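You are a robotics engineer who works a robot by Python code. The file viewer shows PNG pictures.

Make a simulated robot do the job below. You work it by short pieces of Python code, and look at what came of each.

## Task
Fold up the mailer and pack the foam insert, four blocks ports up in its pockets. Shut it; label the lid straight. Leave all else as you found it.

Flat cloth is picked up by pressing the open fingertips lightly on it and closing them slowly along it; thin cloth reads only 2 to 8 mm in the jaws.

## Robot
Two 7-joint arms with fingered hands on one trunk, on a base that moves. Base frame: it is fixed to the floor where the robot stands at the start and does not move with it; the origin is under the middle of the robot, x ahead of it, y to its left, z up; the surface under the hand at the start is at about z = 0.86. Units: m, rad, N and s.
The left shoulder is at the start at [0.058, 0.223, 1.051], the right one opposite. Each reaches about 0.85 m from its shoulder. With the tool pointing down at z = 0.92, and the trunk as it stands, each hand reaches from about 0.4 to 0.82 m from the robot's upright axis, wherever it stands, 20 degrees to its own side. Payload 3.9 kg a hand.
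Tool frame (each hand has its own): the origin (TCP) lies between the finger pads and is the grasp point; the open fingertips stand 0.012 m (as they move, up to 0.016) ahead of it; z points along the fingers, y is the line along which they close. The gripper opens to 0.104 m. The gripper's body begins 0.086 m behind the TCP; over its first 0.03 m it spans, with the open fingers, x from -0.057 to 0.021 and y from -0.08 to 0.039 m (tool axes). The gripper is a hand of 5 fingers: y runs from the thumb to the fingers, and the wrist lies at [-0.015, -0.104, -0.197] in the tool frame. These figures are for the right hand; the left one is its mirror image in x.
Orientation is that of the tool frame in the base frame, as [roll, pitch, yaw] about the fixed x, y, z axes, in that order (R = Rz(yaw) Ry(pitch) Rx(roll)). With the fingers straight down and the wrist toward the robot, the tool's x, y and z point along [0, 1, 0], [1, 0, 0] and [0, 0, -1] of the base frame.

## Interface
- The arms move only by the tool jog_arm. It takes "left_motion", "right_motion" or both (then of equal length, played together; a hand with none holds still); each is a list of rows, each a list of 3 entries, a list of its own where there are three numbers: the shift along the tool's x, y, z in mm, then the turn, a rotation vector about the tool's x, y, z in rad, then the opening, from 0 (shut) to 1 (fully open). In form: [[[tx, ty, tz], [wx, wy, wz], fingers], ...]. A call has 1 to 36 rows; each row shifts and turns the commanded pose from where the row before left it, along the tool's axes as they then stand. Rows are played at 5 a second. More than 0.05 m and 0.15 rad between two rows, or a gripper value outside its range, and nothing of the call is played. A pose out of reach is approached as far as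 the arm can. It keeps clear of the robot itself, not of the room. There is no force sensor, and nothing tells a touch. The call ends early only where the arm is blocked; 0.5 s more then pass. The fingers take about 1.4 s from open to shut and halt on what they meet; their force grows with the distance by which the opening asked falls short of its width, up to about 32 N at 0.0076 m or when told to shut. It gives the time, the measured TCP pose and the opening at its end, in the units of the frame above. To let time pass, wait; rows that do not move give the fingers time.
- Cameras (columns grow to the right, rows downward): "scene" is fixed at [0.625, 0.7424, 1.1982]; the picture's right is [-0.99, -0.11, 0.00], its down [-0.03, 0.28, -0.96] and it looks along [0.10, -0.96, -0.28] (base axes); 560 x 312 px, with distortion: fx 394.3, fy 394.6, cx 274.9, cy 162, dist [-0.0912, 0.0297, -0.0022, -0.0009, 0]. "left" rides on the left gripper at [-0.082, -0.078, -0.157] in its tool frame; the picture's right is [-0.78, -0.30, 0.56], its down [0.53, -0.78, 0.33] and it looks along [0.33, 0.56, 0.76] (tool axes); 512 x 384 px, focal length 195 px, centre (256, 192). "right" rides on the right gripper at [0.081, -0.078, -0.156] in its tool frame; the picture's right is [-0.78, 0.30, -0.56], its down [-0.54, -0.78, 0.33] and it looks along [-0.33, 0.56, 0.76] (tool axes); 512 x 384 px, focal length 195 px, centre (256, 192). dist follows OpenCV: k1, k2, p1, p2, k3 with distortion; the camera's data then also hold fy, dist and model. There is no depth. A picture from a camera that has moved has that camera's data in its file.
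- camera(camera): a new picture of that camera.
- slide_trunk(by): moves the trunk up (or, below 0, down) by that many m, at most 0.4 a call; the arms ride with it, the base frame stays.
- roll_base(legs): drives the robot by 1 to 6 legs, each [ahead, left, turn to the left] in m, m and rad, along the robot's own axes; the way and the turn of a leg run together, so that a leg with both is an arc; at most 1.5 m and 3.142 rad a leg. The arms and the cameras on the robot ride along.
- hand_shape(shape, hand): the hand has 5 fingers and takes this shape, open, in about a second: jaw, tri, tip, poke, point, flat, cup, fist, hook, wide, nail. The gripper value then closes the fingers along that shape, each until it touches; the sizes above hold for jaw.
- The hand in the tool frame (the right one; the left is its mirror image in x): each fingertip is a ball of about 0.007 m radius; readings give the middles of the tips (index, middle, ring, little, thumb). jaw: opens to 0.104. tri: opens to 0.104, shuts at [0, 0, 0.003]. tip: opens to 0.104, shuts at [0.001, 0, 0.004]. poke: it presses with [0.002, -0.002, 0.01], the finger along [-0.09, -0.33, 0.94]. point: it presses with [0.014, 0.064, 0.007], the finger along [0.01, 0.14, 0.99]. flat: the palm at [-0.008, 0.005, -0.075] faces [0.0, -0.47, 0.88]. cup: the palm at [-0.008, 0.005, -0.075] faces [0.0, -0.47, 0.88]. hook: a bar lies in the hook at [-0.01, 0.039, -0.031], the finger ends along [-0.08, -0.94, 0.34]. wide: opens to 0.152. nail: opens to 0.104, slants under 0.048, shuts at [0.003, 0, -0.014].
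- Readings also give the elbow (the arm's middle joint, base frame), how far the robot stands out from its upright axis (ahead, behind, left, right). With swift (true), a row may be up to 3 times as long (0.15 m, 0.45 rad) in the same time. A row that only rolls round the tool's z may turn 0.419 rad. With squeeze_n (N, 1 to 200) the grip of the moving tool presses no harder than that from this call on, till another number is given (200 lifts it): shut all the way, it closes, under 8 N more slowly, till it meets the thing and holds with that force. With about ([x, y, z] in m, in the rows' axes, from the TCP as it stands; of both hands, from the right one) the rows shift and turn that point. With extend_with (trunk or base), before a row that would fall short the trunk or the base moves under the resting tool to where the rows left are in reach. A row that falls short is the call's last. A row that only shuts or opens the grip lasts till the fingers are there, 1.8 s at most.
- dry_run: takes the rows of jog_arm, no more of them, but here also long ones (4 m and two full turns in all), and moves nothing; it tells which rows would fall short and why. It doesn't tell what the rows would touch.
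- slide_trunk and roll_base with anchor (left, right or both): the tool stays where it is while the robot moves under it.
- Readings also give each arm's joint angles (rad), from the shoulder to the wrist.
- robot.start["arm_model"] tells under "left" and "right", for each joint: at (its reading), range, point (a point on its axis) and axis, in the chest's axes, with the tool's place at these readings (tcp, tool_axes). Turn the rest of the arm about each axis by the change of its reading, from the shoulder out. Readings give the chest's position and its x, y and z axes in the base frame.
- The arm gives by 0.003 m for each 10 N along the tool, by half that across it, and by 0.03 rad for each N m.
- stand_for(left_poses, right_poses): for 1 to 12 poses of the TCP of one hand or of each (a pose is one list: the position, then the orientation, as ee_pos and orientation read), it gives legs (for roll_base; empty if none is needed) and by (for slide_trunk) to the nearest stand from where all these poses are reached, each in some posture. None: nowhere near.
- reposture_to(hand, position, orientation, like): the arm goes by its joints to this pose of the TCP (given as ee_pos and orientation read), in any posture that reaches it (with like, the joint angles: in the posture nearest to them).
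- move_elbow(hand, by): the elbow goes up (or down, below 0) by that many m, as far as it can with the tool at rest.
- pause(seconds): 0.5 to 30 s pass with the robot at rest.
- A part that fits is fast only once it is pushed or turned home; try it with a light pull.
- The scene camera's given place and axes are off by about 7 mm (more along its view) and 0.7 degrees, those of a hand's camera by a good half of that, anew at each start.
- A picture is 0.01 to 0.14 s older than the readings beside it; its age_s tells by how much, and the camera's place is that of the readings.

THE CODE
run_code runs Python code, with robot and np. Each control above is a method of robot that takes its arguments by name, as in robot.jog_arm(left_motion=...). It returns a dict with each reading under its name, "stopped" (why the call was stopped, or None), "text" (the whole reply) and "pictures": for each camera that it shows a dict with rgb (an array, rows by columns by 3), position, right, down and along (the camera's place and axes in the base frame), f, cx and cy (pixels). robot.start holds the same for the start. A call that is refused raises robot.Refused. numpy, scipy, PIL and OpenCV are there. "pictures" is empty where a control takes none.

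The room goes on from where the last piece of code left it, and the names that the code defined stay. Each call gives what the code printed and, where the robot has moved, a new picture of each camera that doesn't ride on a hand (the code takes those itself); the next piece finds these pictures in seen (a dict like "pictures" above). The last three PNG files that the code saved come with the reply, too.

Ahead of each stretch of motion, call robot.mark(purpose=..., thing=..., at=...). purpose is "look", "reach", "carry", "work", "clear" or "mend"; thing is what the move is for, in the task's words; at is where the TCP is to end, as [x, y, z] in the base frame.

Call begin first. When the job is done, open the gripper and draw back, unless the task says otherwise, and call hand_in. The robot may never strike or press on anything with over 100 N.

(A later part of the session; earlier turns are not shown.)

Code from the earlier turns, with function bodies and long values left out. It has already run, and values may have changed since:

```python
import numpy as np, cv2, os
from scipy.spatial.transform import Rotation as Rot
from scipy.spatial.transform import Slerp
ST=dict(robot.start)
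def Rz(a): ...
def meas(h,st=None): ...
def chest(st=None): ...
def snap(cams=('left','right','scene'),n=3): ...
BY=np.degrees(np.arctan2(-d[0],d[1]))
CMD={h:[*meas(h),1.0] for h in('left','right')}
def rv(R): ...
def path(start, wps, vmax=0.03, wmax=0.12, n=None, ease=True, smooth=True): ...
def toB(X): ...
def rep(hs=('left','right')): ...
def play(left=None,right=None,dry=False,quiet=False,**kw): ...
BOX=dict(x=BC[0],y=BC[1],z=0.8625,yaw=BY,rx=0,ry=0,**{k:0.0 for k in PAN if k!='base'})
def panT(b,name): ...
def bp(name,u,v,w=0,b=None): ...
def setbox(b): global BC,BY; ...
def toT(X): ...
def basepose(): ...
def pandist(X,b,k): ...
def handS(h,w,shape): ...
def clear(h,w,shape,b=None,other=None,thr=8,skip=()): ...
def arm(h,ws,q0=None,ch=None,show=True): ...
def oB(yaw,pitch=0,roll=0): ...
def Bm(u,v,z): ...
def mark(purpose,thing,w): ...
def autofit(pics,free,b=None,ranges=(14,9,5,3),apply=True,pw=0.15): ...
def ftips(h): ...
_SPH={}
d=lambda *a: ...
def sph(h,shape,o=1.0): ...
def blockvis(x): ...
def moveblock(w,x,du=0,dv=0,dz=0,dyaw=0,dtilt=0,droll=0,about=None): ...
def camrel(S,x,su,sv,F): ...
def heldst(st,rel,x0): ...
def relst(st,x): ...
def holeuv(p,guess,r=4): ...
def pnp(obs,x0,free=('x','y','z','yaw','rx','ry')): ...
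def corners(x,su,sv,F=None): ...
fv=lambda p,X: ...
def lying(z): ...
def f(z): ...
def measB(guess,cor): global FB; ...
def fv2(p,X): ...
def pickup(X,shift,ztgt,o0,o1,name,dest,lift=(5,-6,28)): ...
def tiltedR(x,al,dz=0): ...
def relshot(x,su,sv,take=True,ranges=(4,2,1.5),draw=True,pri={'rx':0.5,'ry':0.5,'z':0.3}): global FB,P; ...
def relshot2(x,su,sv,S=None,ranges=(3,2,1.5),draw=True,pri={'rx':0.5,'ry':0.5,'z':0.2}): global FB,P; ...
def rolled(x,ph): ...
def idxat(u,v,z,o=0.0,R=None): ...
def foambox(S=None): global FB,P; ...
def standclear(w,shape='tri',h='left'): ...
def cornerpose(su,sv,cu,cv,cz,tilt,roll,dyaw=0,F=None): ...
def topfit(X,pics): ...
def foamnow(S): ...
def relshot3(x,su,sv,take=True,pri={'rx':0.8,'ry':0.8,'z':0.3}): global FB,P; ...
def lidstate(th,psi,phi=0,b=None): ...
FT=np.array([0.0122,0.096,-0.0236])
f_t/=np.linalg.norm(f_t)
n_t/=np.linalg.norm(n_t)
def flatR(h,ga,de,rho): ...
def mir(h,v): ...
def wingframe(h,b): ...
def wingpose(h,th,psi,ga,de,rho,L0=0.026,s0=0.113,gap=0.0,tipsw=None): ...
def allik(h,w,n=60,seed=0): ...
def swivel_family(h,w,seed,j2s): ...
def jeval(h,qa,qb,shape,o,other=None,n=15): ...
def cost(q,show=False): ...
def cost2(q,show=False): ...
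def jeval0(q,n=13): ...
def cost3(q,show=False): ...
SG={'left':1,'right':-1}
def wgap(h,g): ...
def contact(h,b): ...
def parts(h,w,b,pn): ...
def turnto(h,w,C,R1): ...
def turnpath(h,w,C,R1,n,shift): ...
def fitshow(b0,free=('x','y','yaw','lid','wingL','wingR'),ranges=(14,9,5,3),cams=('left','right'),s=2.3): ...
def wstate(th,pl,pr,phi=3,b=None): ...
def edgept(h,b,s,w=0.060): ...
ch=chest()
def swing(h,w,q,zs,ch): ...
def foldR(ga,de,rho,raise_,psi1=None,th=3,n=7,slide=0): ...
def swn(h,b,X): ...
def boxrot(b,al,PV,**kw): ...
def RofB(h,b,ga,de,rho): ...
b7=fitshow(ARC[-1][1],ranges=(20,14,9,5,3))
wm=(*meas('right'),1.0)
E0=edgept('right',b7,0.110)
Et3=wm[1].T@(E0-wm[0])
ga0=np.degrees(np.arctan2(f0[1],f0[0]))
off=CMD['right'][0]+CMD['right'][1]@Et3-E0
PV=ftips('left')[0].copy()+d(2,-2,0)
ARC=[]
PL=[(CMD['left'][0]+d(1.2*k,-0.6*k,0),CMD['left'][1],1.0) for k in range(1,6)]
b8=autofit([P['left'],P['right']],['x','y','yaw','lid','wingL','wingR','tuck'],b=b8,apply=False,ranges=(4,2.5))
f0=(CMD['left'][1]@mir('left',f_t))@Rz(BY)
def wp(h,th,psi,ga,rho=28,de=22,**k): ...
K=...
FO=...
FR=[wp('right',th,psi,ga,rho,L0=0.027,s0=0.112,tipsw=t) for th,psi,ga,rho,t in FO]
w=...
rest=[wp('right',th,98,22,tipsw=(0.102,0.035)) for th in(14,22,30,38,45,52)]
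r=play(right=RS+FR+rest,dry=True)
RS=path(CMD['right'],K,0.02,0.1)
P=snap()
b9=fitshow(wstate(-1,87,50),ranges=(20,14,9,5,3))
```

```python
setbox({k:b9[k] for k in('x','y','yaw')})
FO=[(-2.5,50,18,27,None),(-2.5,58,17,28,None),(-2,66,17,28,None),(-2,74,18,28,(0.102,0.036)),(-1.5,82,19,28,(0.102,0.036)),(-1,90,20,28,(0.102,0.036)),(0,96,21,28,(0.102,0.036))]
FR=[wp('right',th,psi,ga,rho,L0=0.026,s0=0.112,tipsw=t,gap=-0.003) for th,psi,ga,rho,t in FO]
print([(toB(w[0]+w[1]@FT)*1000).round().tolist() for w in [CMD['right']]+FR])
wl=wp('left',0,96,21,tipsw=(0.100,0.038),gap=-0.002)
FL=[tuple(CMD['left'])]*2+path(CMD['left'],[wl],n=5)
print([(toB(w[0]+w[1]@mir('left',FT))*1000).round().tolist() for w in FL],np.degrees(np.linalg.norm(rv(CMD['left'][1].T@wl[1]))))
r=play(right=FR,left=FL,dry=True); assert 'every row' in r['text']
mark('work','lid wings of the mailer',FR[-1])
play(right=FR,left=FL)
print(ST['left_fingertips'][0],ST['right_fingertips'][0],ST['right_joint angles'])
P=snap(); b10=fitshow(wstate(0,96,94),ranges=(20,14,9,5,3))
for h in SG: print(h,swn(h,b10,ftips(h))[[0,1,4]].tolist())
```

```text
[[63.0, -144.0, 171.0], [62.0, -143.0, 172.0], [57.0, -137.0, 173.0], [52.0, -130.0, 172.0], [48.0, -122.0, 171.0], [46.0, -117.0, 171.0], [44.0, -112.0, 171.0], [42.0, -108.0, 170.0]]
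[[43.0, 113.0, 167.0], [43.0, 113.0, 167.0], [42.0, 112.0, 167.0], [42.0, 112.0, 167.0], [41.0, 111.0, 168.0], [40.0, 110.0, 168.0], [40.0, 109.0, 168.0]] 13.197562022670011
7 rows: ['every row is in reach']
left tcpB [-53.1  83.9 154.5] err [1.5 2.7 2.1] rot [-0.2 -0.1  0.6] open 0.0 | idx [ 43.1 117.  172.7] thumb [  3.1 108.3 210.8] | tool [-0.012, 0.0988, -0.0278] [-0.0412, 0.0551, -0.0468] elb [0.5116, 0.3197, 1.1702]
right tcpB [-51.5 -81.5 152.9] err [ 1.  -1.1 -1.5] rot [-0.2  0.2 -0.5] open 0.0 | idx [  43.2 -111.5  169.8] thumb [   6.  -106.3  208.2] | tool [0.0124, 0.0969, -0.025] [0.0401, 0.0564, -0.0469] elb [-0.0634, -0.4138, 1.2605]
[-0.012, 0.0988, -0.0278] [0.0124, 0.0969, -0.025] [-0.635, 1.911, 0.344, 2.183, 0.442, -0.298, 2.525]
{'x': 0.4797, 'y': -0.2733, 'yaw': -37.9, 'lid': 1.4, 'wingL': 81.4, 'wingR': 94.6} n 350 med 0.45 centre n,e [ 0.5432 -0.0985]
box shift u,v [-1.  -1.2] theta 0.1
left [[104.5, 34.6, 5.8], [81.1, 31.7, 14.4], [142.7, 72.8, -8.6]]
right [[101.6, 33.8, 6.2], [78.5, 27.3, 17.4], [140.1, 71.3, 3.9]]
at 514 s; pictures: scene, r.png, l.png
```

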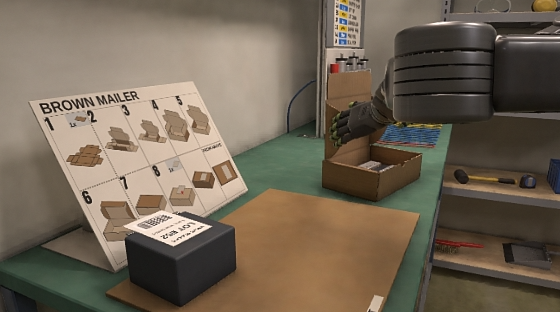

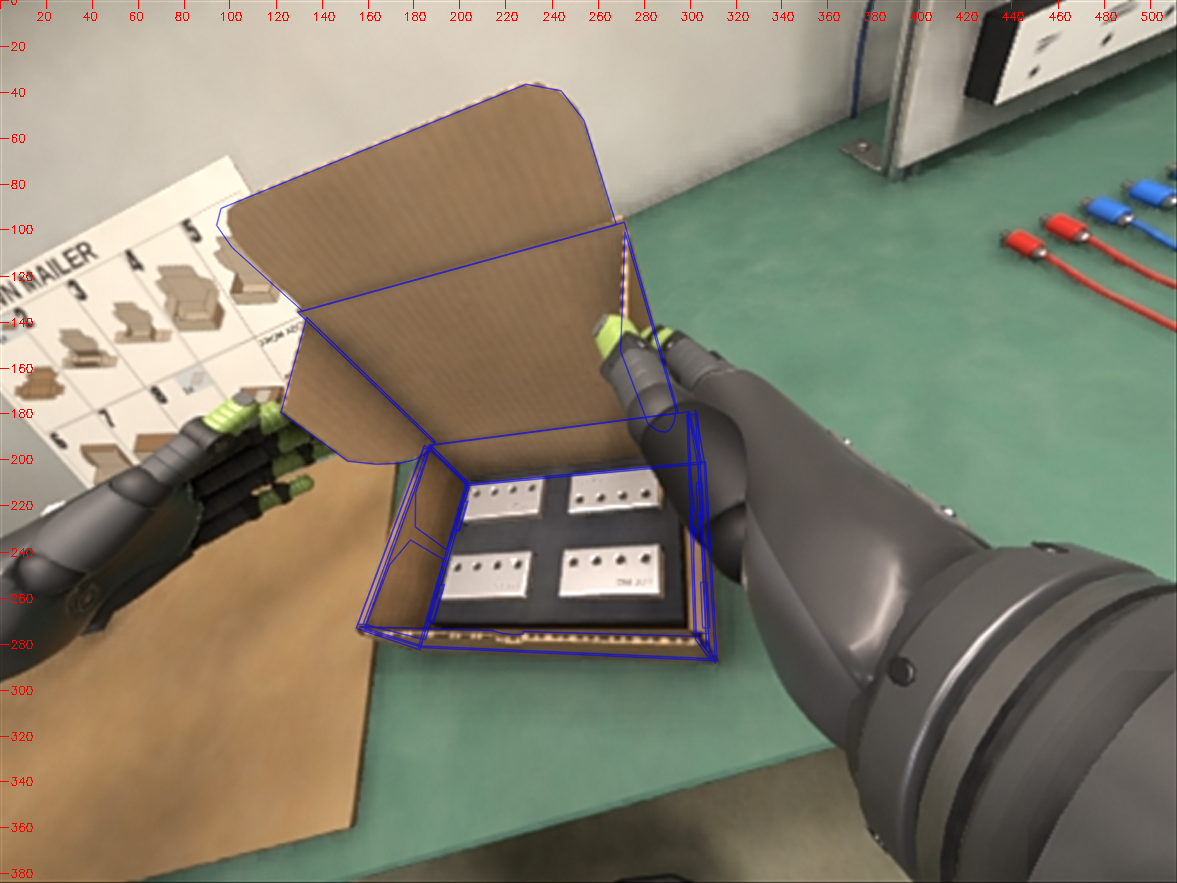

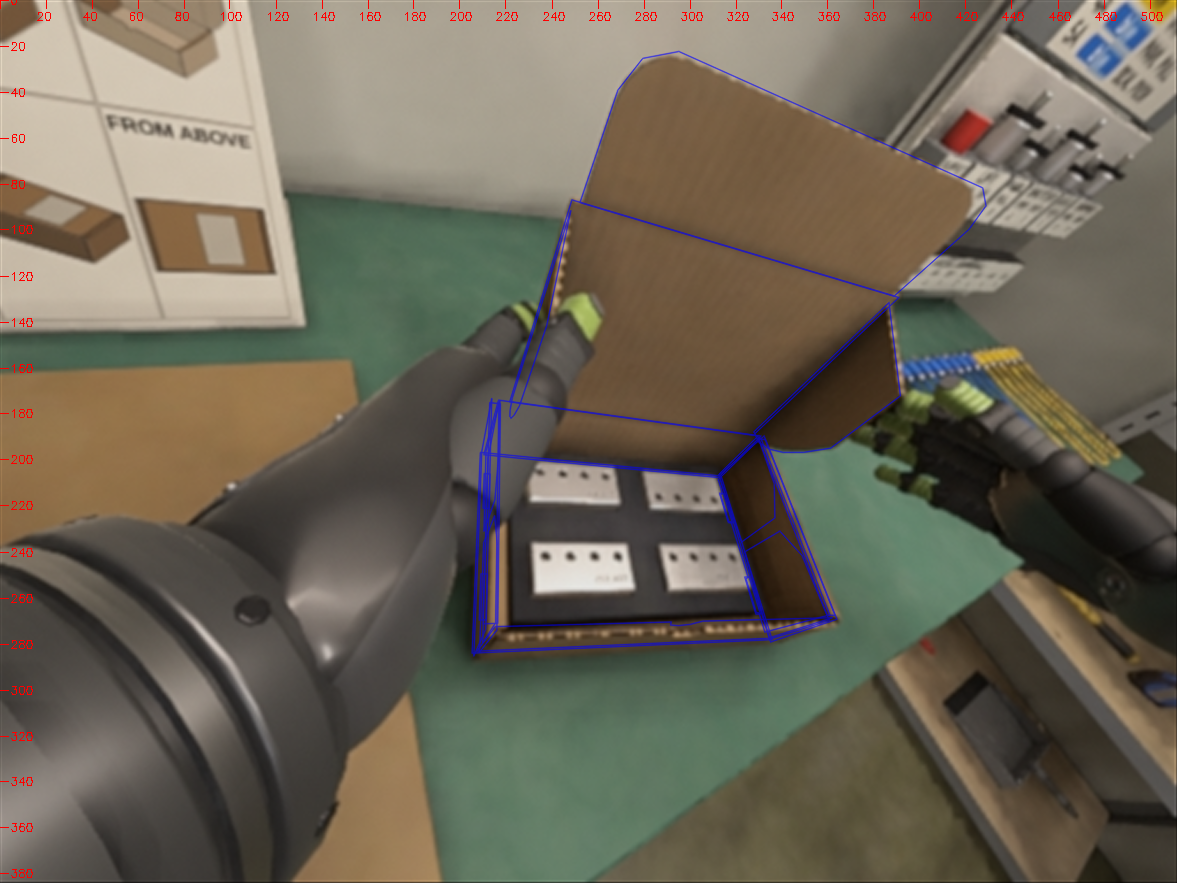

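```python
setbox({k:b10[k] for k in('x','y','yaw')})
def hinge(b=None):
    b=b or BOX; return bp('back',146,0,-1.25,b),Rz(b['yaw'])@np.array([0,-1,0])
HO,HA=hinge(); print((toB(HO)*1000).round(1))
def lidturn(h,w,deg,k=0.0,dv=0,dz=0):
    # the fingertip rides round the hinge; the hand turns by the share k of it
    tip=w[0]+w[1]@mir(h,FT); Q=Rot.from_rotvec(HA*np.radians(deg)).as_matrix(); R=Rot.from_rotvec(HA*np.radians(deg*k)).as_matrix()@w[1]
    return (HO+Q@(tip-HO)+d(0,-SG[h]*dv,dz)-R@mir(h,FT),R,1.0)
PP={h:[lidturn(h,CMD[h],a,dv=(4 if h=='left' else 0)*a/12,dz=-3*a/12) for a in(2,5,8,10.5,12)] for h in SG}
print([(toB(w[0]+w[1]@FT)*1000).round().tolist() for w in PP['right']])
mark('work','lid of the mailer',PP['left'][-1])
play(**PP)
print(ST['left_fingertips'][0],ST['right_fingertips'][0],ST['right_joint angles'])
P=snap(); b11=fitshow(wstate(10,90,94),ranges=(20,14,9,5,3))
for h in SG: print(h,swn(h,b11,ftips(h))[[0,1,4]].tolist())
```

```text
[78.1 -0.  68.2]
[[39.0, -107.0, 168.0], [33.0, -107.0, 165.0], [28.0, -107.0, 162.0], [24.0, -107.0, 159.0], [22.0, -107.0, 158.0]]
left tcpB [-72.7  79.1 141.2] err [0.5 0.5 1.6] rot [-0.1 -0.   0.6] open 0.0958 | idx [ 21.  107.9 157.5] thumb [-16.2 103.1 197.4] | tool [-0.0123, 0.0956, -0.024] [-0.0412, 0.0551, -0.0468] elb [0.5057, 0.3287, 1.1536]
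right tcpB [-72.1 -80.4 141.5] err [ 0.2 -1.4 -0.2] rot [-0.4  0.  -0.4] open 0.096 | idx [  20.7 -109.9  157.9] thumb [ -14.8 -105.3  197. ] | tool [0.0118, 0.0951, -0.0241] [0.0401, 0.0564, -0.0469] elb [-0.0781, -0.4161, 1.24]
[-0.0123, 0.0956, -0.024] [0.0118, 0.0951, -0.0241] [-0.634, 1.85, 0.314, 2.244, 0.358, -0.339, 2.546]
{'x': 0.4797, 'y': -0.2726, 'yaw': -37.5, 'lid': 9.5, 'wingL': 94.9, 'wingR': 94.7} n 319 med 0.32 centre n,e [ 0.543  -0.0978]
box shift u,v [-0.4  0.6] theta 8.2
left [[96.3, 42.5, 3.8], [73.4, 38.0, 14.1], [141.2, 73.9, 1.9]]
right [[97.0, 43.7, 7.3], [73.9, 38.5, 19.3], [140.8, 73.6, 5.0]]
at 515 s; pictures: scene, r.png, l.png
```

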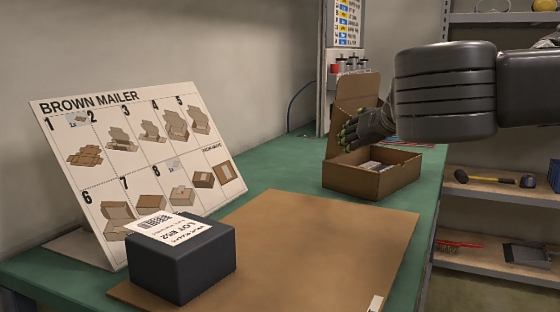

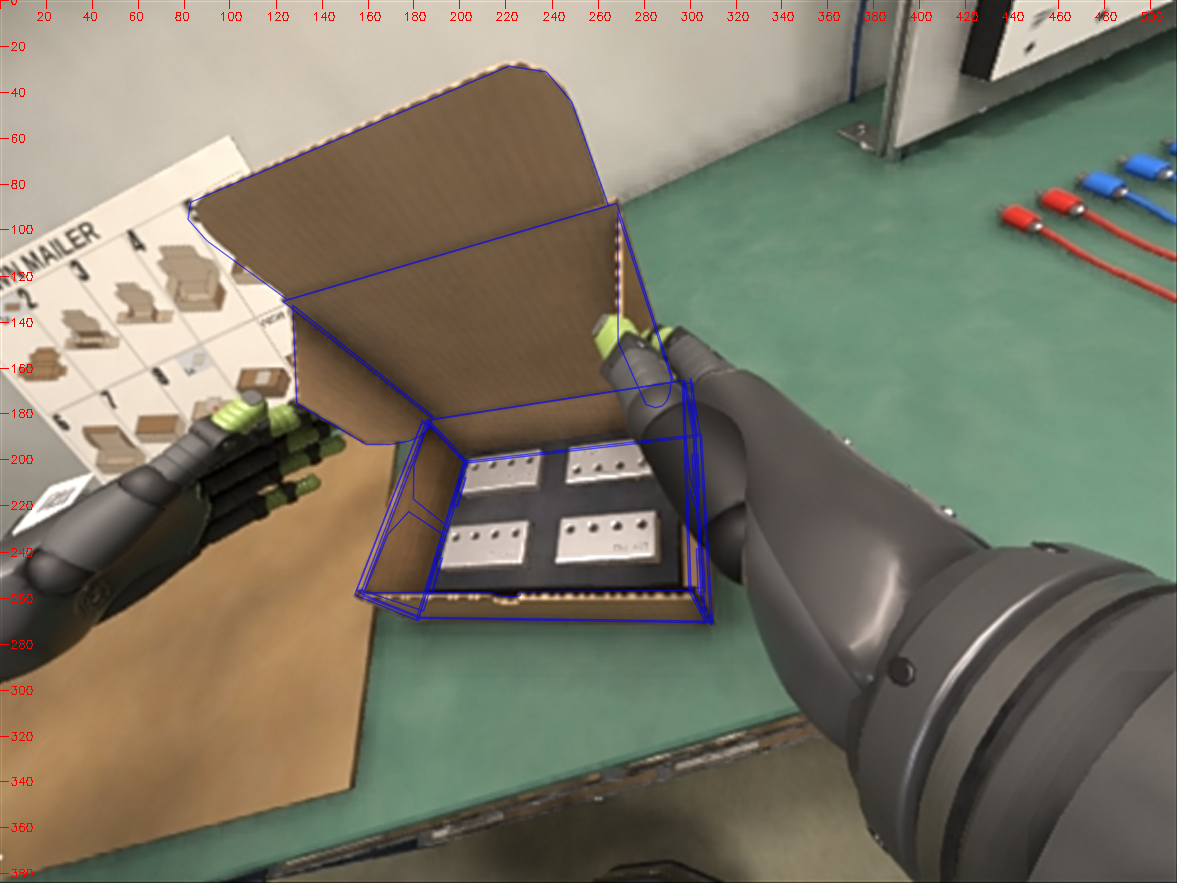

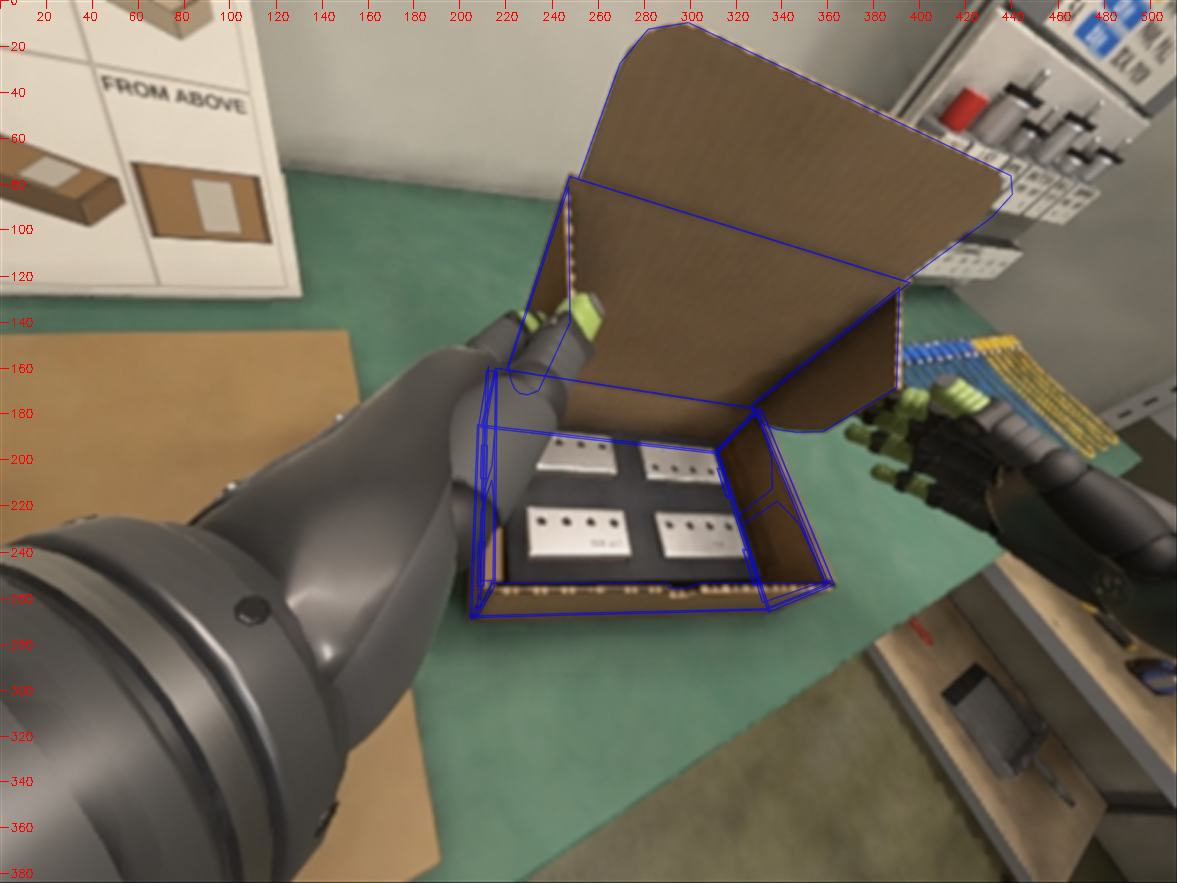

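```python
setbox({k:b11[k] for k in('x','y','yaw')})
GP={'left':-0.0035,'right':-0.0025}
KS=[(4,86,98,43,0),(0,75,101,41,0),(-3,68,105,34,2),(-5,68,109,26,2),(-5,72,110,22,1),(-3,83,110,22,0),(1,90,110,22,0),(7,92,110,22,0),(13,93,110,22,0),(19,94,110,22,0),(24,95,110,22,0)]
PP={h:[wp(h,th,psi,22,tipsw=(s/1000,w/1000),gap=GP[h]+g/1000) for th,psi,s,w,g in KS] for h in SG}
for k,a,c in zip(KS,PP['left'],PP['right']):
    b=wstate(k[0],k[1],k[1]); print(k,(toB(c[0]+c[1]@FT)*1000).round(),parts('right',c,b,'wingR'),clear('right',c,'flat',b,thr=15,skip=('wingR',)))
r=play(**PP,dry=True); assert 'every row' in r['text']
mark('work','lid of the mailer',PP['left'][-1])
play(**PP)
print(ST['left_fingertips'][0],ST['right_fingertips'][0],ST['right_joint angles'])
P=snap(); b12=fitshow(wstate(21,94,94),ranges=(20,14,9,5,3))
for h in SG: print(h,swn(h,b12,ftips(h))[[0,1,4]].tolist())
```

```text
(4, 86, 98, 43, 0) [  29. -116.  163.] {'idx': -2.5, 'mid': 9.5, 'ring': 23.5, 'lit': 45.1, 'th': 16.0, 'palm': 65.8} []
(0, 75, 101, 41, 0) [  40. -123.  169.] {'idx': -2.5, 'mid': 10.4, 'ring': 21.7, 'lit': 39.7, 'th': 16.3, 'palm': 63.6} []
(-3, 68, 105, 34, 2) [  55. -127.  175.] {'idx': -1.8, 'mid': 11.2, 'ring': 21.7, 'lit': 34.5, 'th': 15.4, 'palm': 57.5} []
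(-5, 68, 109, 26, 2) [  66. -124.  179.] {'idx': -2.7, 'mid': 10.6, 'ring': 20.9, 'lit': 31.4, 'th': 15.6, 'palm': 50.8} []
(-5, 72, 110, 22, 1) [  69. -120.  179.] {'idx': -1.5, 'mid': 11.8, 'ring': 22.1, 'lit': 32.2, 'th': 15.1, 'palm': 48.0} []
(-3, 83, 110, 22, 0) [  63. -115.  179.] {'idx': -2.5, 'mid': 10.0, 'ring': 23.4, 'lit': 37.8, 'th': 15.7, 'palm': 51.3} ['lid:idxT 15']
(1, 90, 110, 22, 0) [  54. -113.  178.] {'idx': -2.5, 'mid': 9.2, 'ring': 24.1, 'lit': 41.7, 'th': 17.5, 'palm': 54.6} ['lid:idxT 15']
(7, 92, 110, 22, 0) [  43. -112.  175.] {'idx': -2.5, 'mid': 9.1, 'ring': 24.5, 'lit': 43.0, 'th': 19.4, 'palm': 56.4} ['lid:idxT 15']
(13, 93, 110, 22, 0) [  32. -112.  170.] {'idx': -2.5, 'mid': 9.1, 'ring': 24.8, 'lit': 43.9, 'th': 20.6, 'palm': 58.2} ['lid:idxT 15']
(19, 94, 110, 22, 0) [  21. -111.  165.] {'idx': -2.5, 'mid': 9.2, 'ring': 25.3, 'lit': 44.9, 'th': 21.2, 'palm': 60.5} ['lid:idxT 15']
(24, 95, 110, 22, 0) [  13. -111.  160.] {'idx': -2.5, 'mid': 9.4, 'ring': 25.8, 'lit': 46.1, 'th': 21.3, 'palm': 62.8} ['lid:idxT 15']
11 rows: ['every row is in reach']
left tcpB [-81.6  85.4 148.4] err [0.2 2.  4.6] rot [-0.2 -0.3  0.7] open 0.0002 | idx [ 13.  114.5 166.3] thumb [-25.1 108.8 204.8] | tool [-0.0126, 0.0964, -0.0257] [-0.0412, 0.0551, -0.0468] elb [0.505, 0.3382, 1.1618]
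right tcpB [-81.  -86.7 145. ] err [ 0.9 -2.3  1.2] rot [-0.4 -0.4 -0.6] open 0.0001 | idx [  14.6 -116.4  163.9] thumb [ -23.6 -110.9  200.8] | tool [0.0128, 0.0975, -0.0265] [0.0401, 0.0564, -0.0469] elb [-0.0931, -0.4095, 1.2376]
[-0.0126, 0.0964, -0.0257] [0.0128, 0.0975, -0.0265] [-0.494, 1.824, 0.192, 2.264, 0.429, -0.305, 2.452]
{'x': 0.4734, 'y': -0.2689, 'yaw': -37.8, 'lid': 20.9, 'wingL': 83.8, 'wingR': 85.8} n 321 med 0.4 centre n,e [ 0.5358 -0.0964]
box shift u,v [-7.3 -1. ] theta 19.6
left [[111.9, 22.9, 6.1], [87.9, 25.7, 15.2], [161.0, 45.0, -2.3]]
right [[108.7, 20.9, 6.8], [84.0, 24.5, 16.9], [156.3, 44.1, -0.2]]
at 518 s; pictures: scene, r.png, l.png
```

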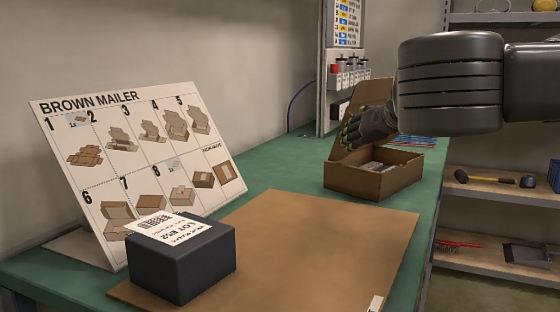

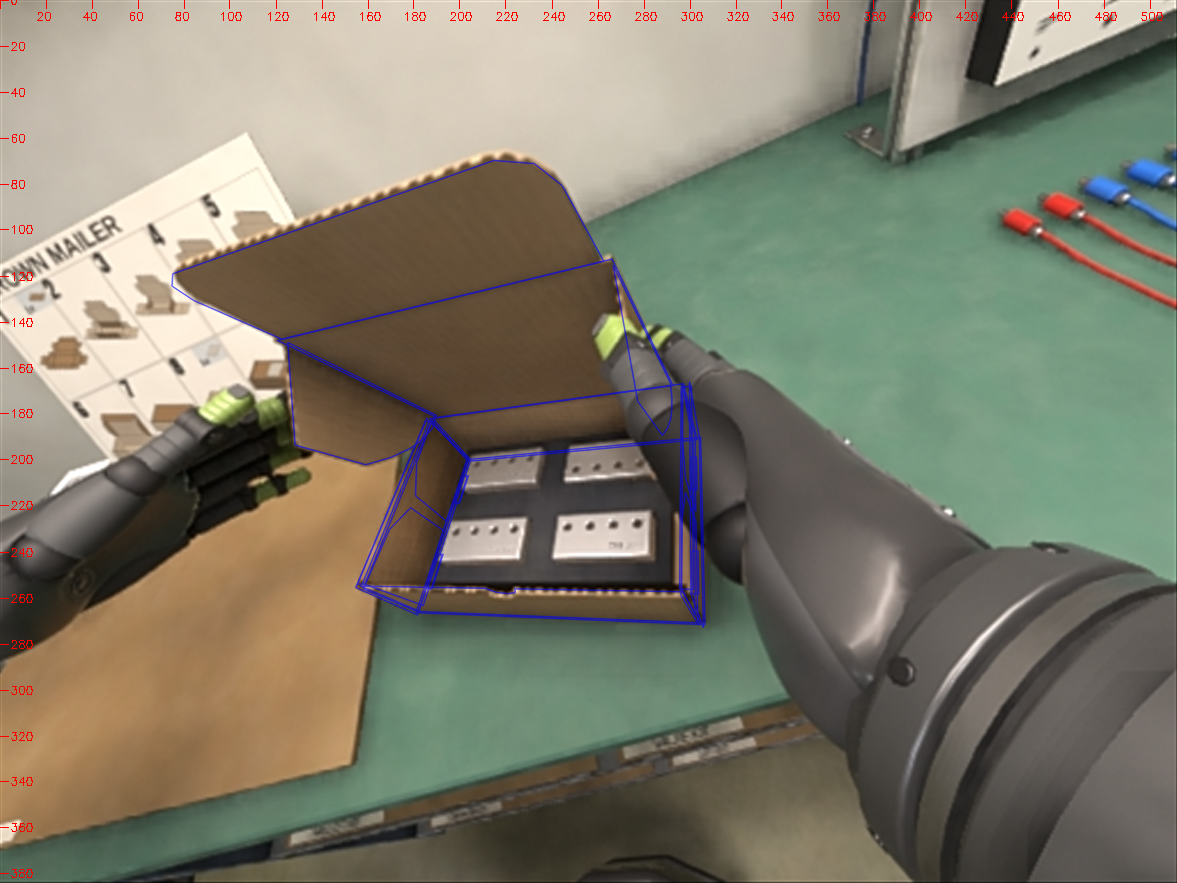

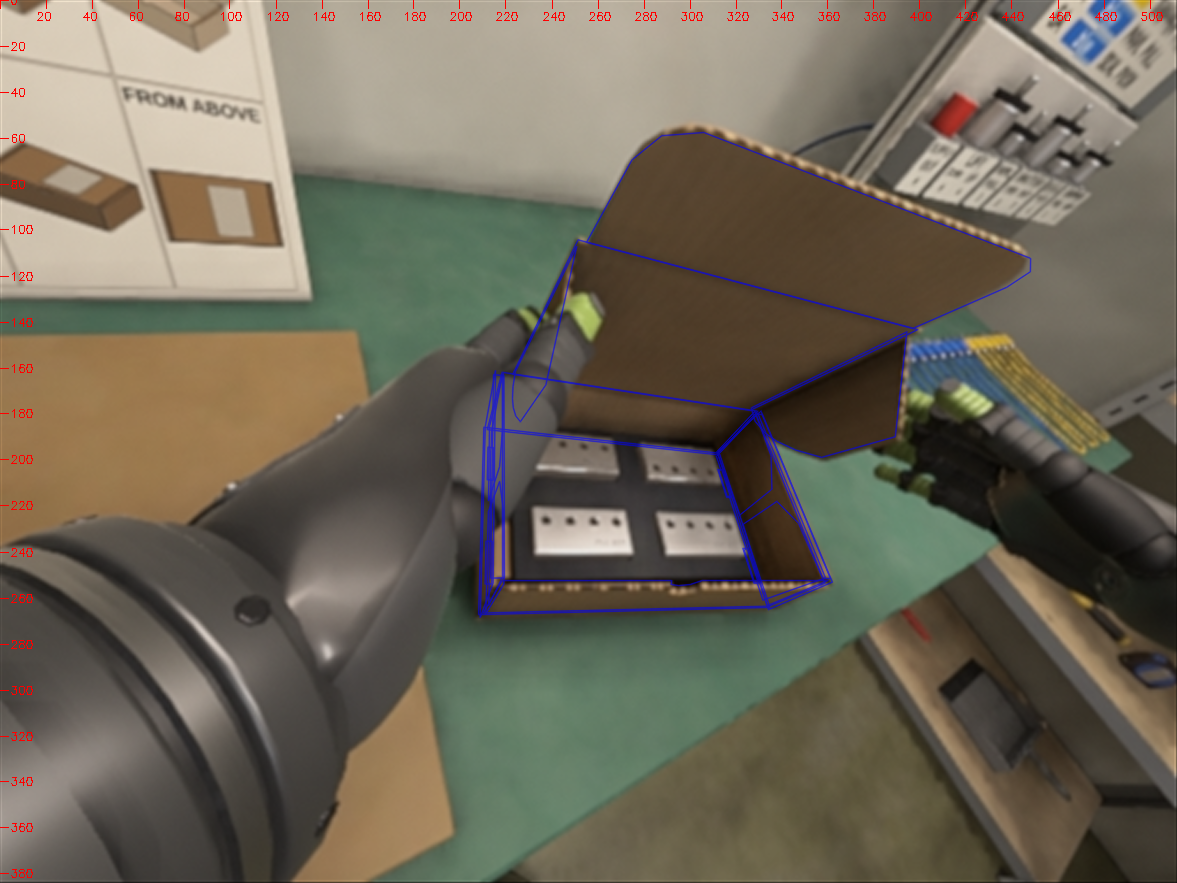

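```python
setbox({k:b12[k] for k in('x','y','yaw')})
GP={'left':-0.0075,'right':-0.007}
KS=[(21,90,110,22,2),(23,94,110,22,0),(27,96,110,22,0),(31,96,110,22,0),(35,96,110,22,0)]
PP={h:[wp(h,th,psi,22,tipsw=(s/1000-0.002,w/1000+0.001),gap=GP[h]+g/1000) for th,psi,s,w,g in KS] for h in SG}
for h in SG: print([(toB(c[0]+c[1]@mir(h,FT))*1000).round().tolist() for c in [CMD[h]]+PP[h]])
r=play(**PP,dry=True); assert 'every row' in r['text']
mark('work','lid of the mailer',PP['left'][-1])
play(**PP)
print(ST['left_fingertips'][0],ST['right_fingertips'][0],ST['right_joint angles'])
P=snap(); b13=fitshow(wstate(34,96,96),ranges=(20,14,9,5,3))
for h in SG: print(h,swn(h,b13,ftips(h))[[0,1,4]].tolist())
```

```text
[[20.0, 111.0, 160.0], [18.0, 110.0, 161.0], [15.0, 106.0, 159.0], [9.0, 105.0, 154.0], [3.0, 105.0, 149.0], [-3.0, 105.0, 144.0]]
[[21.0, -110.0, 160.0], [18.0, -110.0, 161.0], [15.0, -107.0, 159.0], [9.0, -106.0, 154.0], [3.0, -106.0, 149.0], [-3.0, -106.0, 144.0]]
5 rows: ['every row is in reach']
left tcpB [-98.5  79.2 128.8] err [-1.1  0.3  1.1] rot [0.1 0.2 0.7] open 0.0958 | idx [ -5.4 107.7 145.8] thumb [-41.6 102.6 184.7] | tool [-0.0127, 0.0947, -0.0253] [-0.0412, 0.0551, -0.0468] elb [0.5051, 0.3432, 1.1417]
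right tcpB [-97.8 -81.4 126.5] err [-0.3 -2.  -1.2] rot [-0.3 -0.1 -0. ] open 0.0956 | idx [  -4.5 -105.8  142.6] thumb [ -39.8 -104.9  182. ] | tool [0.0129, 0.0944, -0.022] [0.0401, 0.0564, -0.0469] elb [-0.1045, -0.4142, 1.2212]
[-0.0127, 0.0947, -0.0253] [0.0129, 0.0944, -0.022] [-0.588, 1.749, 0.227, 2.325, 0.312, -0.365, 2.477]
{'x': 0.4758, 'y': -0.2673, 'yaw': -38.6, 'lid': 33.2, 'wingL': 69.3, 'wingR': 102.4} n 228 med 0.62 centre n,e [ 0.5376 -0.0941]
box shift u,v [1.  2.8] theta 31.9
left [[111.3, 29.0, -13.3], [87.4, 38.1, -5.9], [163.4, 36.5, -22.0]]
right [[106.5, 29.3, 8.1], [83.4, 30.5, 23.2], [158.7, 38.3, 9.6]]
at 520 s; pictures: scene, r.png, l.png
```

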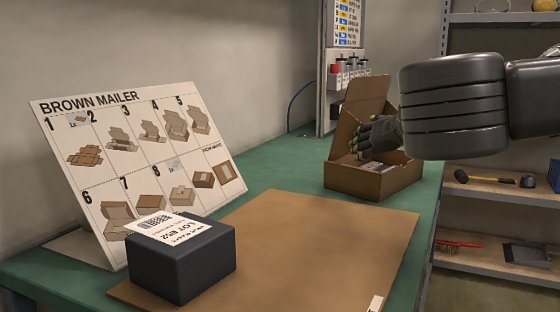

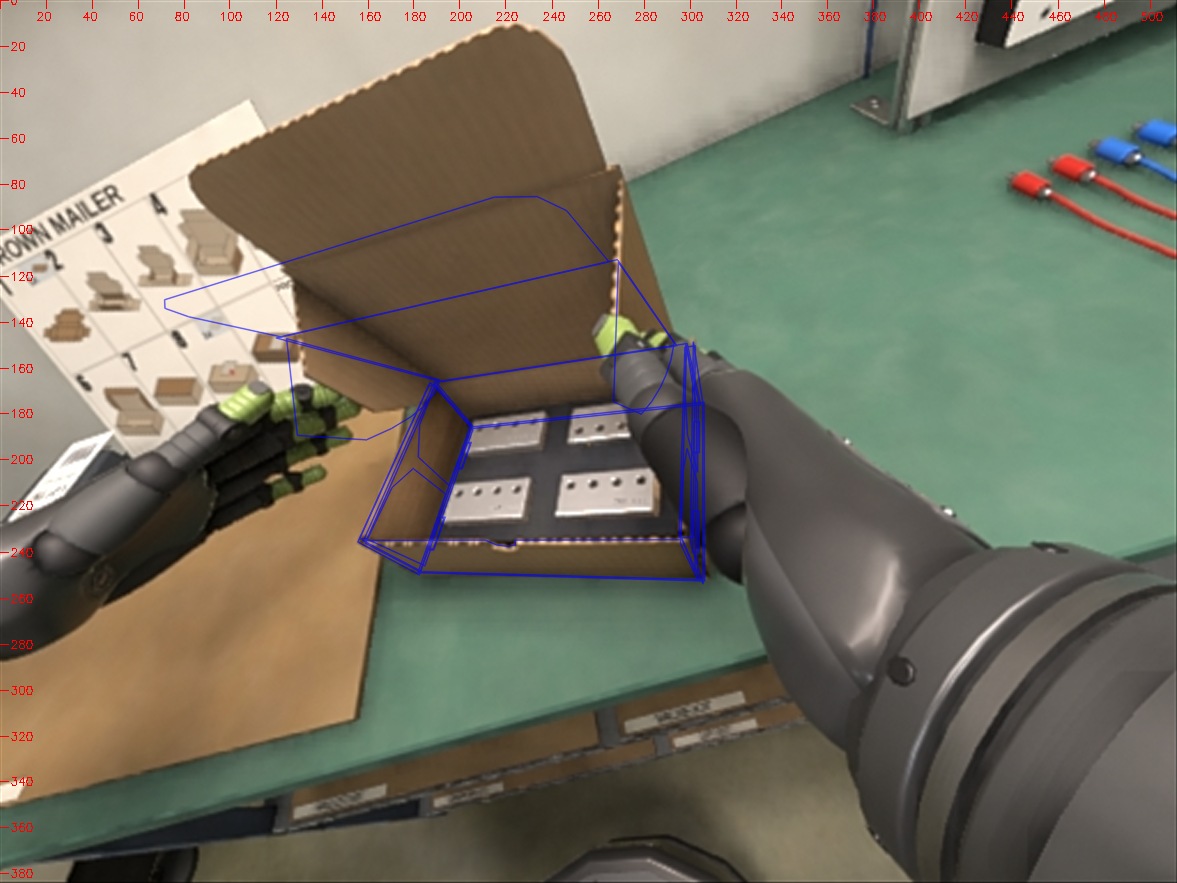

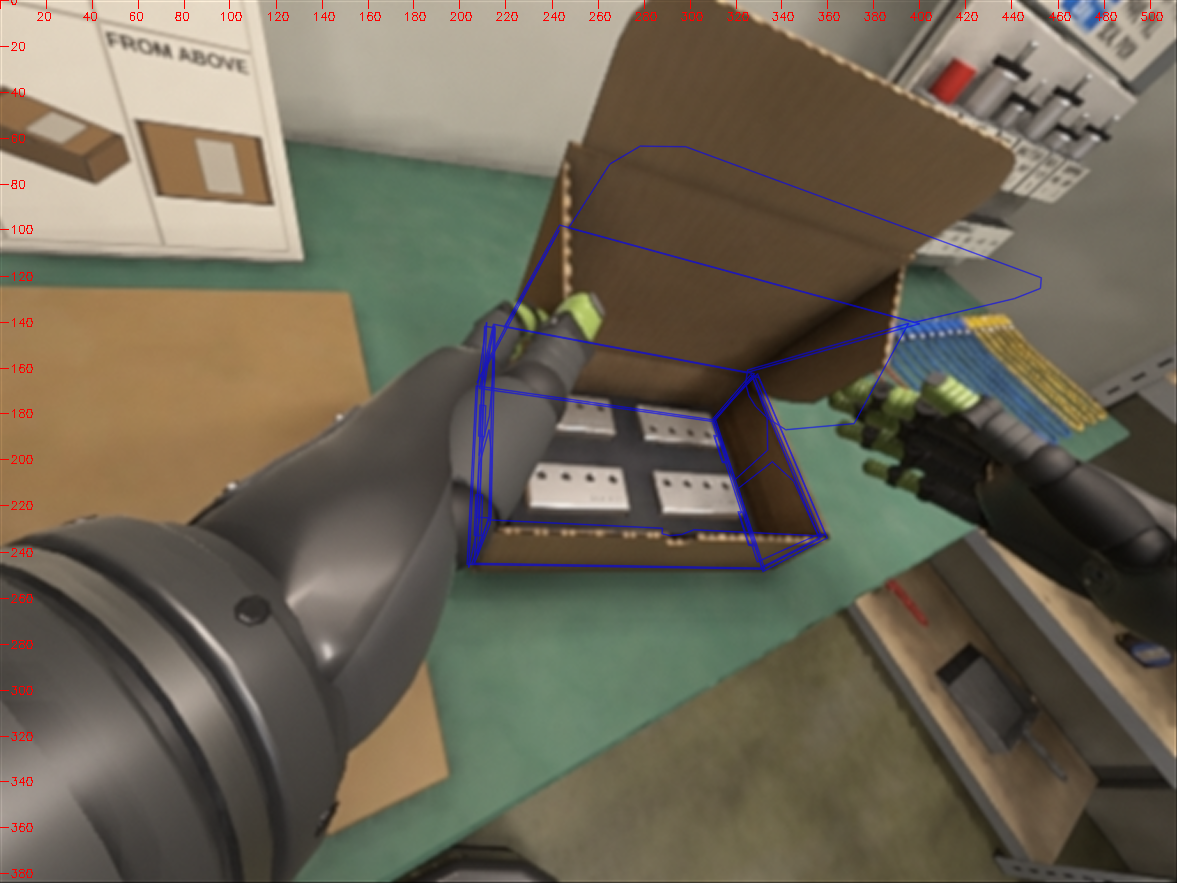

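```python
b13=fitshow(wstate(13,95,95),free=('x','y','yaw','lid','wingL','wingR','tuck'),ranges=(20,14,9,5,3))
for h in SG: print(h,swn(h,b13,ftips(h))[[0,1,4]].tolist())
```

```text
{'x': 0.4746, 'y': -0.2686, 'yaw': -38.3, 'lid': 17.9, 'wingL': 94.3, 'wingR': 97.7, 'tuck': -5.8} n 300 med 0.44 centre n,e [ 0.5369 -0.0957]
box shift u,v [0.8 1. ] theta 16.6
left [[98.8, 59.5, 4.1], [74.2, 58.0, 14.1], [146.4, 83.2, 0.5]]
right [[94.8, 57.1, 7.6], [71.4, 53.4, 21.7], [142.7, 79.6, 10.0]]
at 520 s; pictures: r.png, l.png
```

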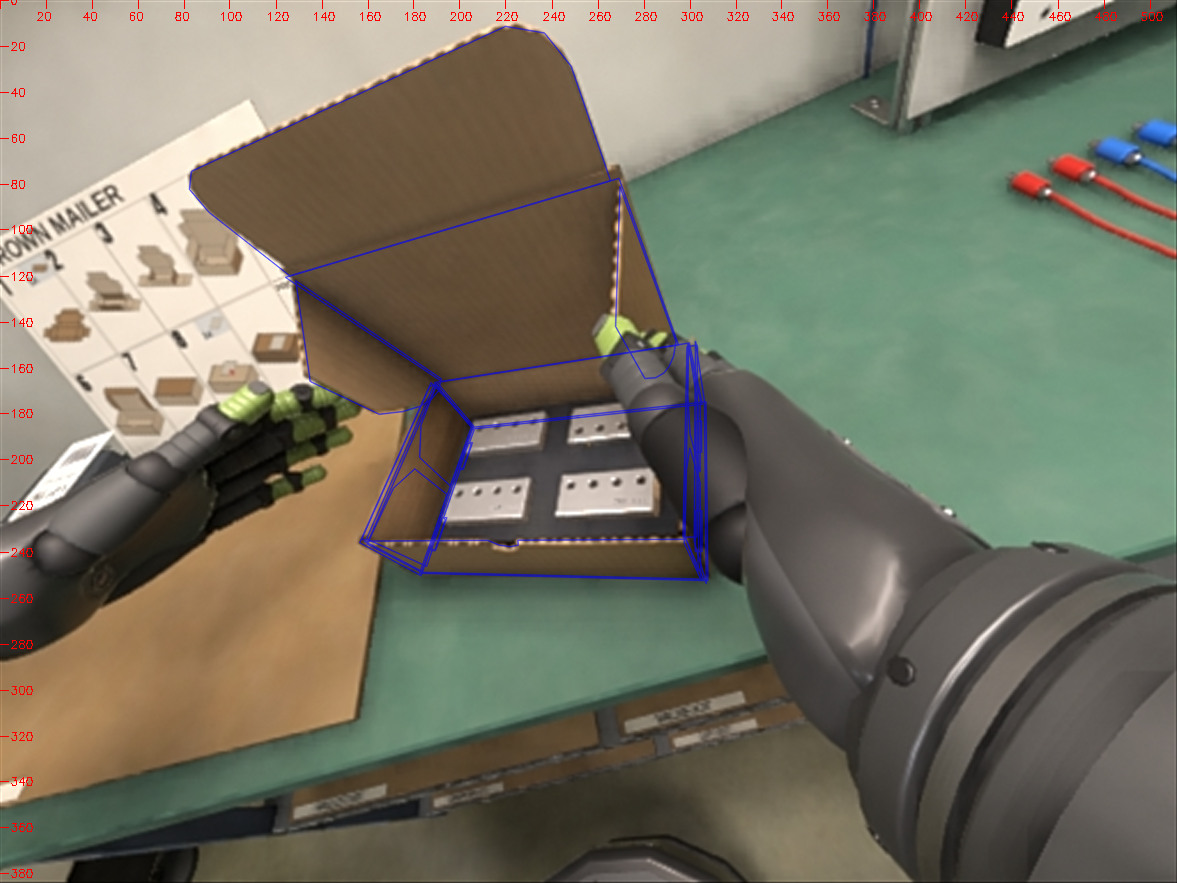

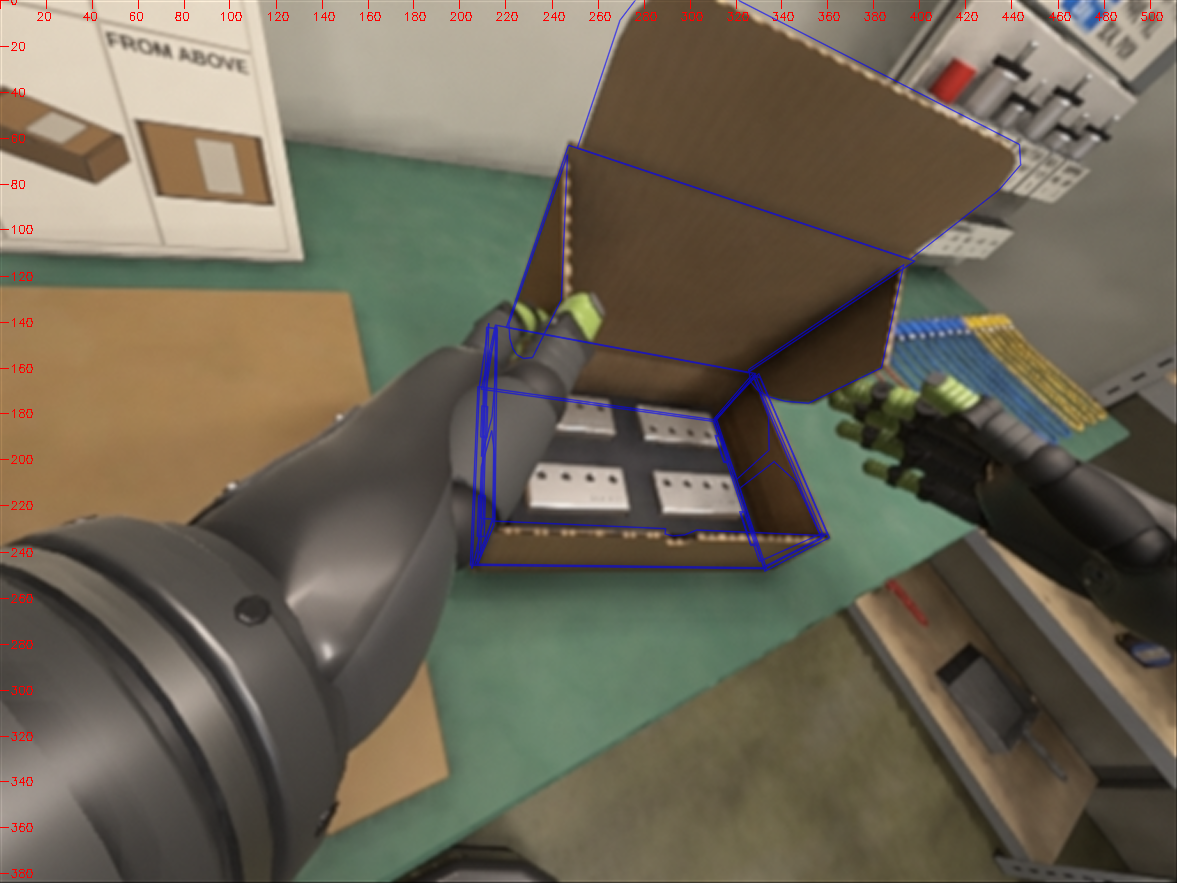

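```python
b13=autofit([P['left'],P['right']],['x','y','yaw','lid','wingL','wingR','tuck'],b=dict(b13,lid=16,tuck=0),apply=False,ranges=(5,3,2.5))
setbox({k:b13[k] for k in('x','y','yaw')})
print((toB(ch[0])*1000).round(),(toB(np.r_[basepose()[:2],0.8625])*1000).round())
```

```text
{'x': 0.4745, 'y': -0.2685, 'yaw': -38.4, 'lid': 17.7, 'wingL': 94.3, 'wingR': 97.5, 'tuck': -5.2} n 298 med 0.42 centre n,e [ 0.5368 -0.0956]
[-573.   36.  316.] [-553.   40.    0.]
at 520 s; pictures: none, as the robot has not moved
```

```python
_sph_mid=sph
def sph(h,shape,o=1.0):
    if shape!='jaw': return _sph_mid(h,shape,o)
    S=[]
    def seg(a,b,ra,rb,lab,n=4):
        a=np.array(a,float)/1000; b=np.array(b,float)/1000
        for s in np.linspace(0,1,n): S.append((a+(b-a)*s,(ra+(rb-ra)*s)/1000,lab))
    k=0.75-o
    for nm,x,mx,ty,tz,my,mz in(('idx',6,12,7+52*o,3.5,28,-78),('mid',-11,-8,7+52*o,4,28,-78),('ring',-28,-26,8+52*o,0,22,-80),('lit',-43,-43,10+47*o,-12-7*o,17,-82)):
        tip=(x,ty,tz); dip=(x,ty+10.4+6*k,tz-13); pip=((x+mx)/2,ty+13+12*k-(4 if nm=='lit' else 0),(tz-4)*0.5-38); mcp=(mx,my,mz)
        seg(tip,tip,7,7,nm+'T',1); seg(tip,dip,7,7.7,nm,3); seg(dip,pip,7.7,8.3,nm); seg(pip,mcp,8.5,11,nm+'P',5)
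    y=-8-52*o; k=0.76-o; tip=(0,y,2.5); ip=(0,y-0.6-20*k,-18); mcp=(0,y+2.3-30*k,-53); tb=(3,-38+12*k,-82)
    seg(tip,tip,8,8,'thT',1); seg(tip,ip,8.3,10.1,'th',3); seg(ip,mcp,10,10,'th'); seg(mcp,tb,10.5,14,'thP')
    for x in (-38,-16,5): seg((x,12,-89),(x*0.5-8,-40,-117),17,24,'palm')
    seg((-15,-60,-138),(-15,-104,-197),36,50,'wrist',3); seg((81,-83,-163),(81,-83,-163),25,25,'cam',1); seg((50,-78,-158),(50,-78,-158),15,15,'cam',1)
    C=np.array([s[0] for s in S])
    if h=='left': C=C*[-1,1,1]
    return C,np.array([s[1] for s in S]),[s[2] for s in S]
for k in list(_SPH):
    if k[1]=='jaw': del _SPH[k]
def lidframe(b):
    R,_=panT(b,'lid'); return bp('lid',146,0,-1.25,b),R[:,0],R[:,1],R[:,2]   # hinge, along the lid, left, inner normal
def LP(b,s,v,f): 
    O,es,ev,ef=lidframe(b); return O+(es*s+ev*v+ef*f)/1000
def thumbT(o): return np.array([0,-0.008-0.052*o,0.0025])
def prt(h,w,shape,b,pn):
    X,r,lab=handS(h,w,shape); dd=pandist(X,b,pn)-r*1000; o={}
    for k in('idx','mid','ring','lit','th','palm'):
        m=[i for i,l in enumerate(lab) if l.startswith(k)]; o[k]=int(round(float(dd[m].min())))
    return o
def straddle(th,pitch,o,s,f,v0=30):
    b=wstate(th,50,70,0); R=oB(0,pitch); return (LP(b,s,v0,f)-R@thumbT(o),R,o)
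TH=14
SK=[(TH,0.3,232,17,0),(TH,0.3,190,17,0),(TH+3,0.25,160,14,0),(TH+12,0.15,151,10.5,0),(TH+22,0.1,149,9.3,2),(TH+37,0.1,148,9.3,17),(TH+52,0.1,146.5,9.3,32),(TH+68,0.1,145,9.3,48)]
WRr=wp('right',TH,70,22,tipsw=(0.102,0.036),gap=0.0)
ws=[]
for pitch,o,s,f,phi in SK:
    w=straddle(TH,pitch,o,s,f); ws.append(w); b=wstate(TH,50,70,phi)
    print(pitch,(toB(w[0])*1000).round(),'tuck',prt('left',w,'jaw',b,'tuck'),'lid',min(prt('left',w,'jaw',b,'lid').items(),key=lambda x:x[1]),clear('left',w,'jaw',b,other=('right',WRr,'flat'),thr=30,skip=('tuck','lid')))
ch=chest(); arm('left',path(CMD['left'],[ws[0]])+ws);
```

```text
14 [ 28.  30. 297.] tuck {'idx': 26, 'mid': 25, 'ring': 28, 'lit': 38, 'th': 16, 'palm': 94} lid ('th', 76) []
14 [ 38.  30. 257.] tuck {'idx': 21, 'mid': 21, 'ring': 22, 'lit': 22, 'th': 7, 'palm': 53} lid ('th', 35) []
17 [ 45.  30. 229.] tuck {'idx': 19, 'mid': 19, 'ring': 20, 'lit': 20, 'th': 4, 'palm': 24} lid ('th', 8) []
26 [ 44.  30. 221.] tuck {'idx': 11, 'mid': 11, 'ring': 11, 'lit': 8, 'th': 1, 'palm': 15} lid ('th', 1) []
36 [ 42.  30. 220.] tuck {'idx': 2, 'mid': 2, 'ring': 1, 'lit': 0, 'th': 0, 'palm': 17} lid ('th', 0) []
51 [ 40.  30. 221.] tuck {'idx': 3, 'mid': 3, 'ring': 2, 'lit': 1, 'th': 0, 'palm': 18} lid ('th', 0) []
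66 [ 37.  30. 221.] tuck {'idx': 4, 'mid': 4, 'ring': 3, 'lit': 1, 'th': 0, 'palm': 19} lid ('th', 0) []
82 [ 33.  30. 220.] tuck {'idx': 5, 'mid': 5, 'ring': 4, 'lit': 2, 'th': 0, 'palm': 21} lid ('th', 0) []
left [ 1.51  0.61 -1.7   1.99  0.67 -0.61  2.13] err 0.0 0.0 elbB [-353.  491.  291.] wrB [-217.  224.  247.]
left [ 1.79  0.42 -1.75  1.85  0.94 -0.8   1.9 ] err 0.0 0.0 elbB [-317.  443.  372.] wrB [-185.  173.  330.]
left [ 1.98  0.2  -1.77  1.61  1.16 -0.97  1.59] err 0.0 0.0 elbB [-300.  374.  434.] wrB [-152.  111.  404.]
left [ 2.09 -0.02 -1.78  1.3   1.27 -1.1   1.27] err 0.0 0.0 elbB [-295.  301.  467.] wrB [-124.   51.  459.]
left [ 2.03 -0.06 -1.83  1.27  1.21 -1.07  1.29] err 0.0 0.0 elbB [-286.  291.  449.] wrB [-111.   45.  423.]
left [ 1.94 -0.02 -1.95  1.55  0.54 -1.14  1.84] err 0.0 0.0 elbB [-276.  306.  418.] wrB [-158.   45.  319.]
left [ 1.7  -0.17 -2.28  1.47 -0.33 -1.71  2.31] err 0.0 0.0 elbB [-258.  263.  338.] wrB [-177.   45.  144.]
left [ 1.7  -0.17 -2.28  1.47 -0.33 -1.71  2.31] err 0.0 0.0 elbB [-258.  263.  338.] wrB [-177.   45.  144.]
at 520 s; pictures: none, as the robot has not moved
```

```python
w=tuple(CMD['left']); wT=straddle(TH,TH,0.3,240,17); sl=Slerp([0,1],Rot.from_matrix([w[1],wT[1]]))
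KL=[(w[0]+d(-24,24,8),w[1],1.0),(Bm(-112,105,225),sl(0.35).as_matrix(),1.0),(Bm(-50,60,303),sl(0.8).as_matrix(),1.0),(wT[0],wT[1],1.0)]
PL=path(CMD['left'],KL,0.03,0.12)
KR=[wp('right',15,84,22,tipsw=(0.097,0.054),gap=0.0),wp('right',14,68,22,tipsw=(0.100,0.046),gap=0.002),wp('right',14,66,22,tipsw=(0.102,0.036),gap=0.002)]
PR=path(CMD['right'],KR,n=6)
b=wstate(14,50,68,0)
for i,w in enumerate(PL): print(i,(toB(w[0])*1000).round(),clear('left',w,'flat',b,other=('right',PR[min(i,5)],'flat'),thr=22))
print(clear('left',(wT[0],wT[1],1.0),'jaw',b,thr=40))
r=play(left=PL,right=PR,dry=True)
```

```text
0 [-104.   82.  128.] []
1 [-119.   97.  132.] []
2 [-122.  101.  144.] []
3 [-120.  102.  172.] ['wingL:midT 15']
4 [-115.  104.  204.] []
5 [-111.  105.  231.] []
6 [-100.   99.  256.] []
7 [-85.  86. 279.] []
8 [-66.  71. 297.] []
9 [-47.  58. 303.] []
10 [-24.  48. 304.] []
11 [  1.  38. 305.] []
12 [ 20.  32. 305.] []
13 [ 26.  30. 305.] []
[]
14 rows: ['every row is in reach']
at 520 s; pictures: scene
```

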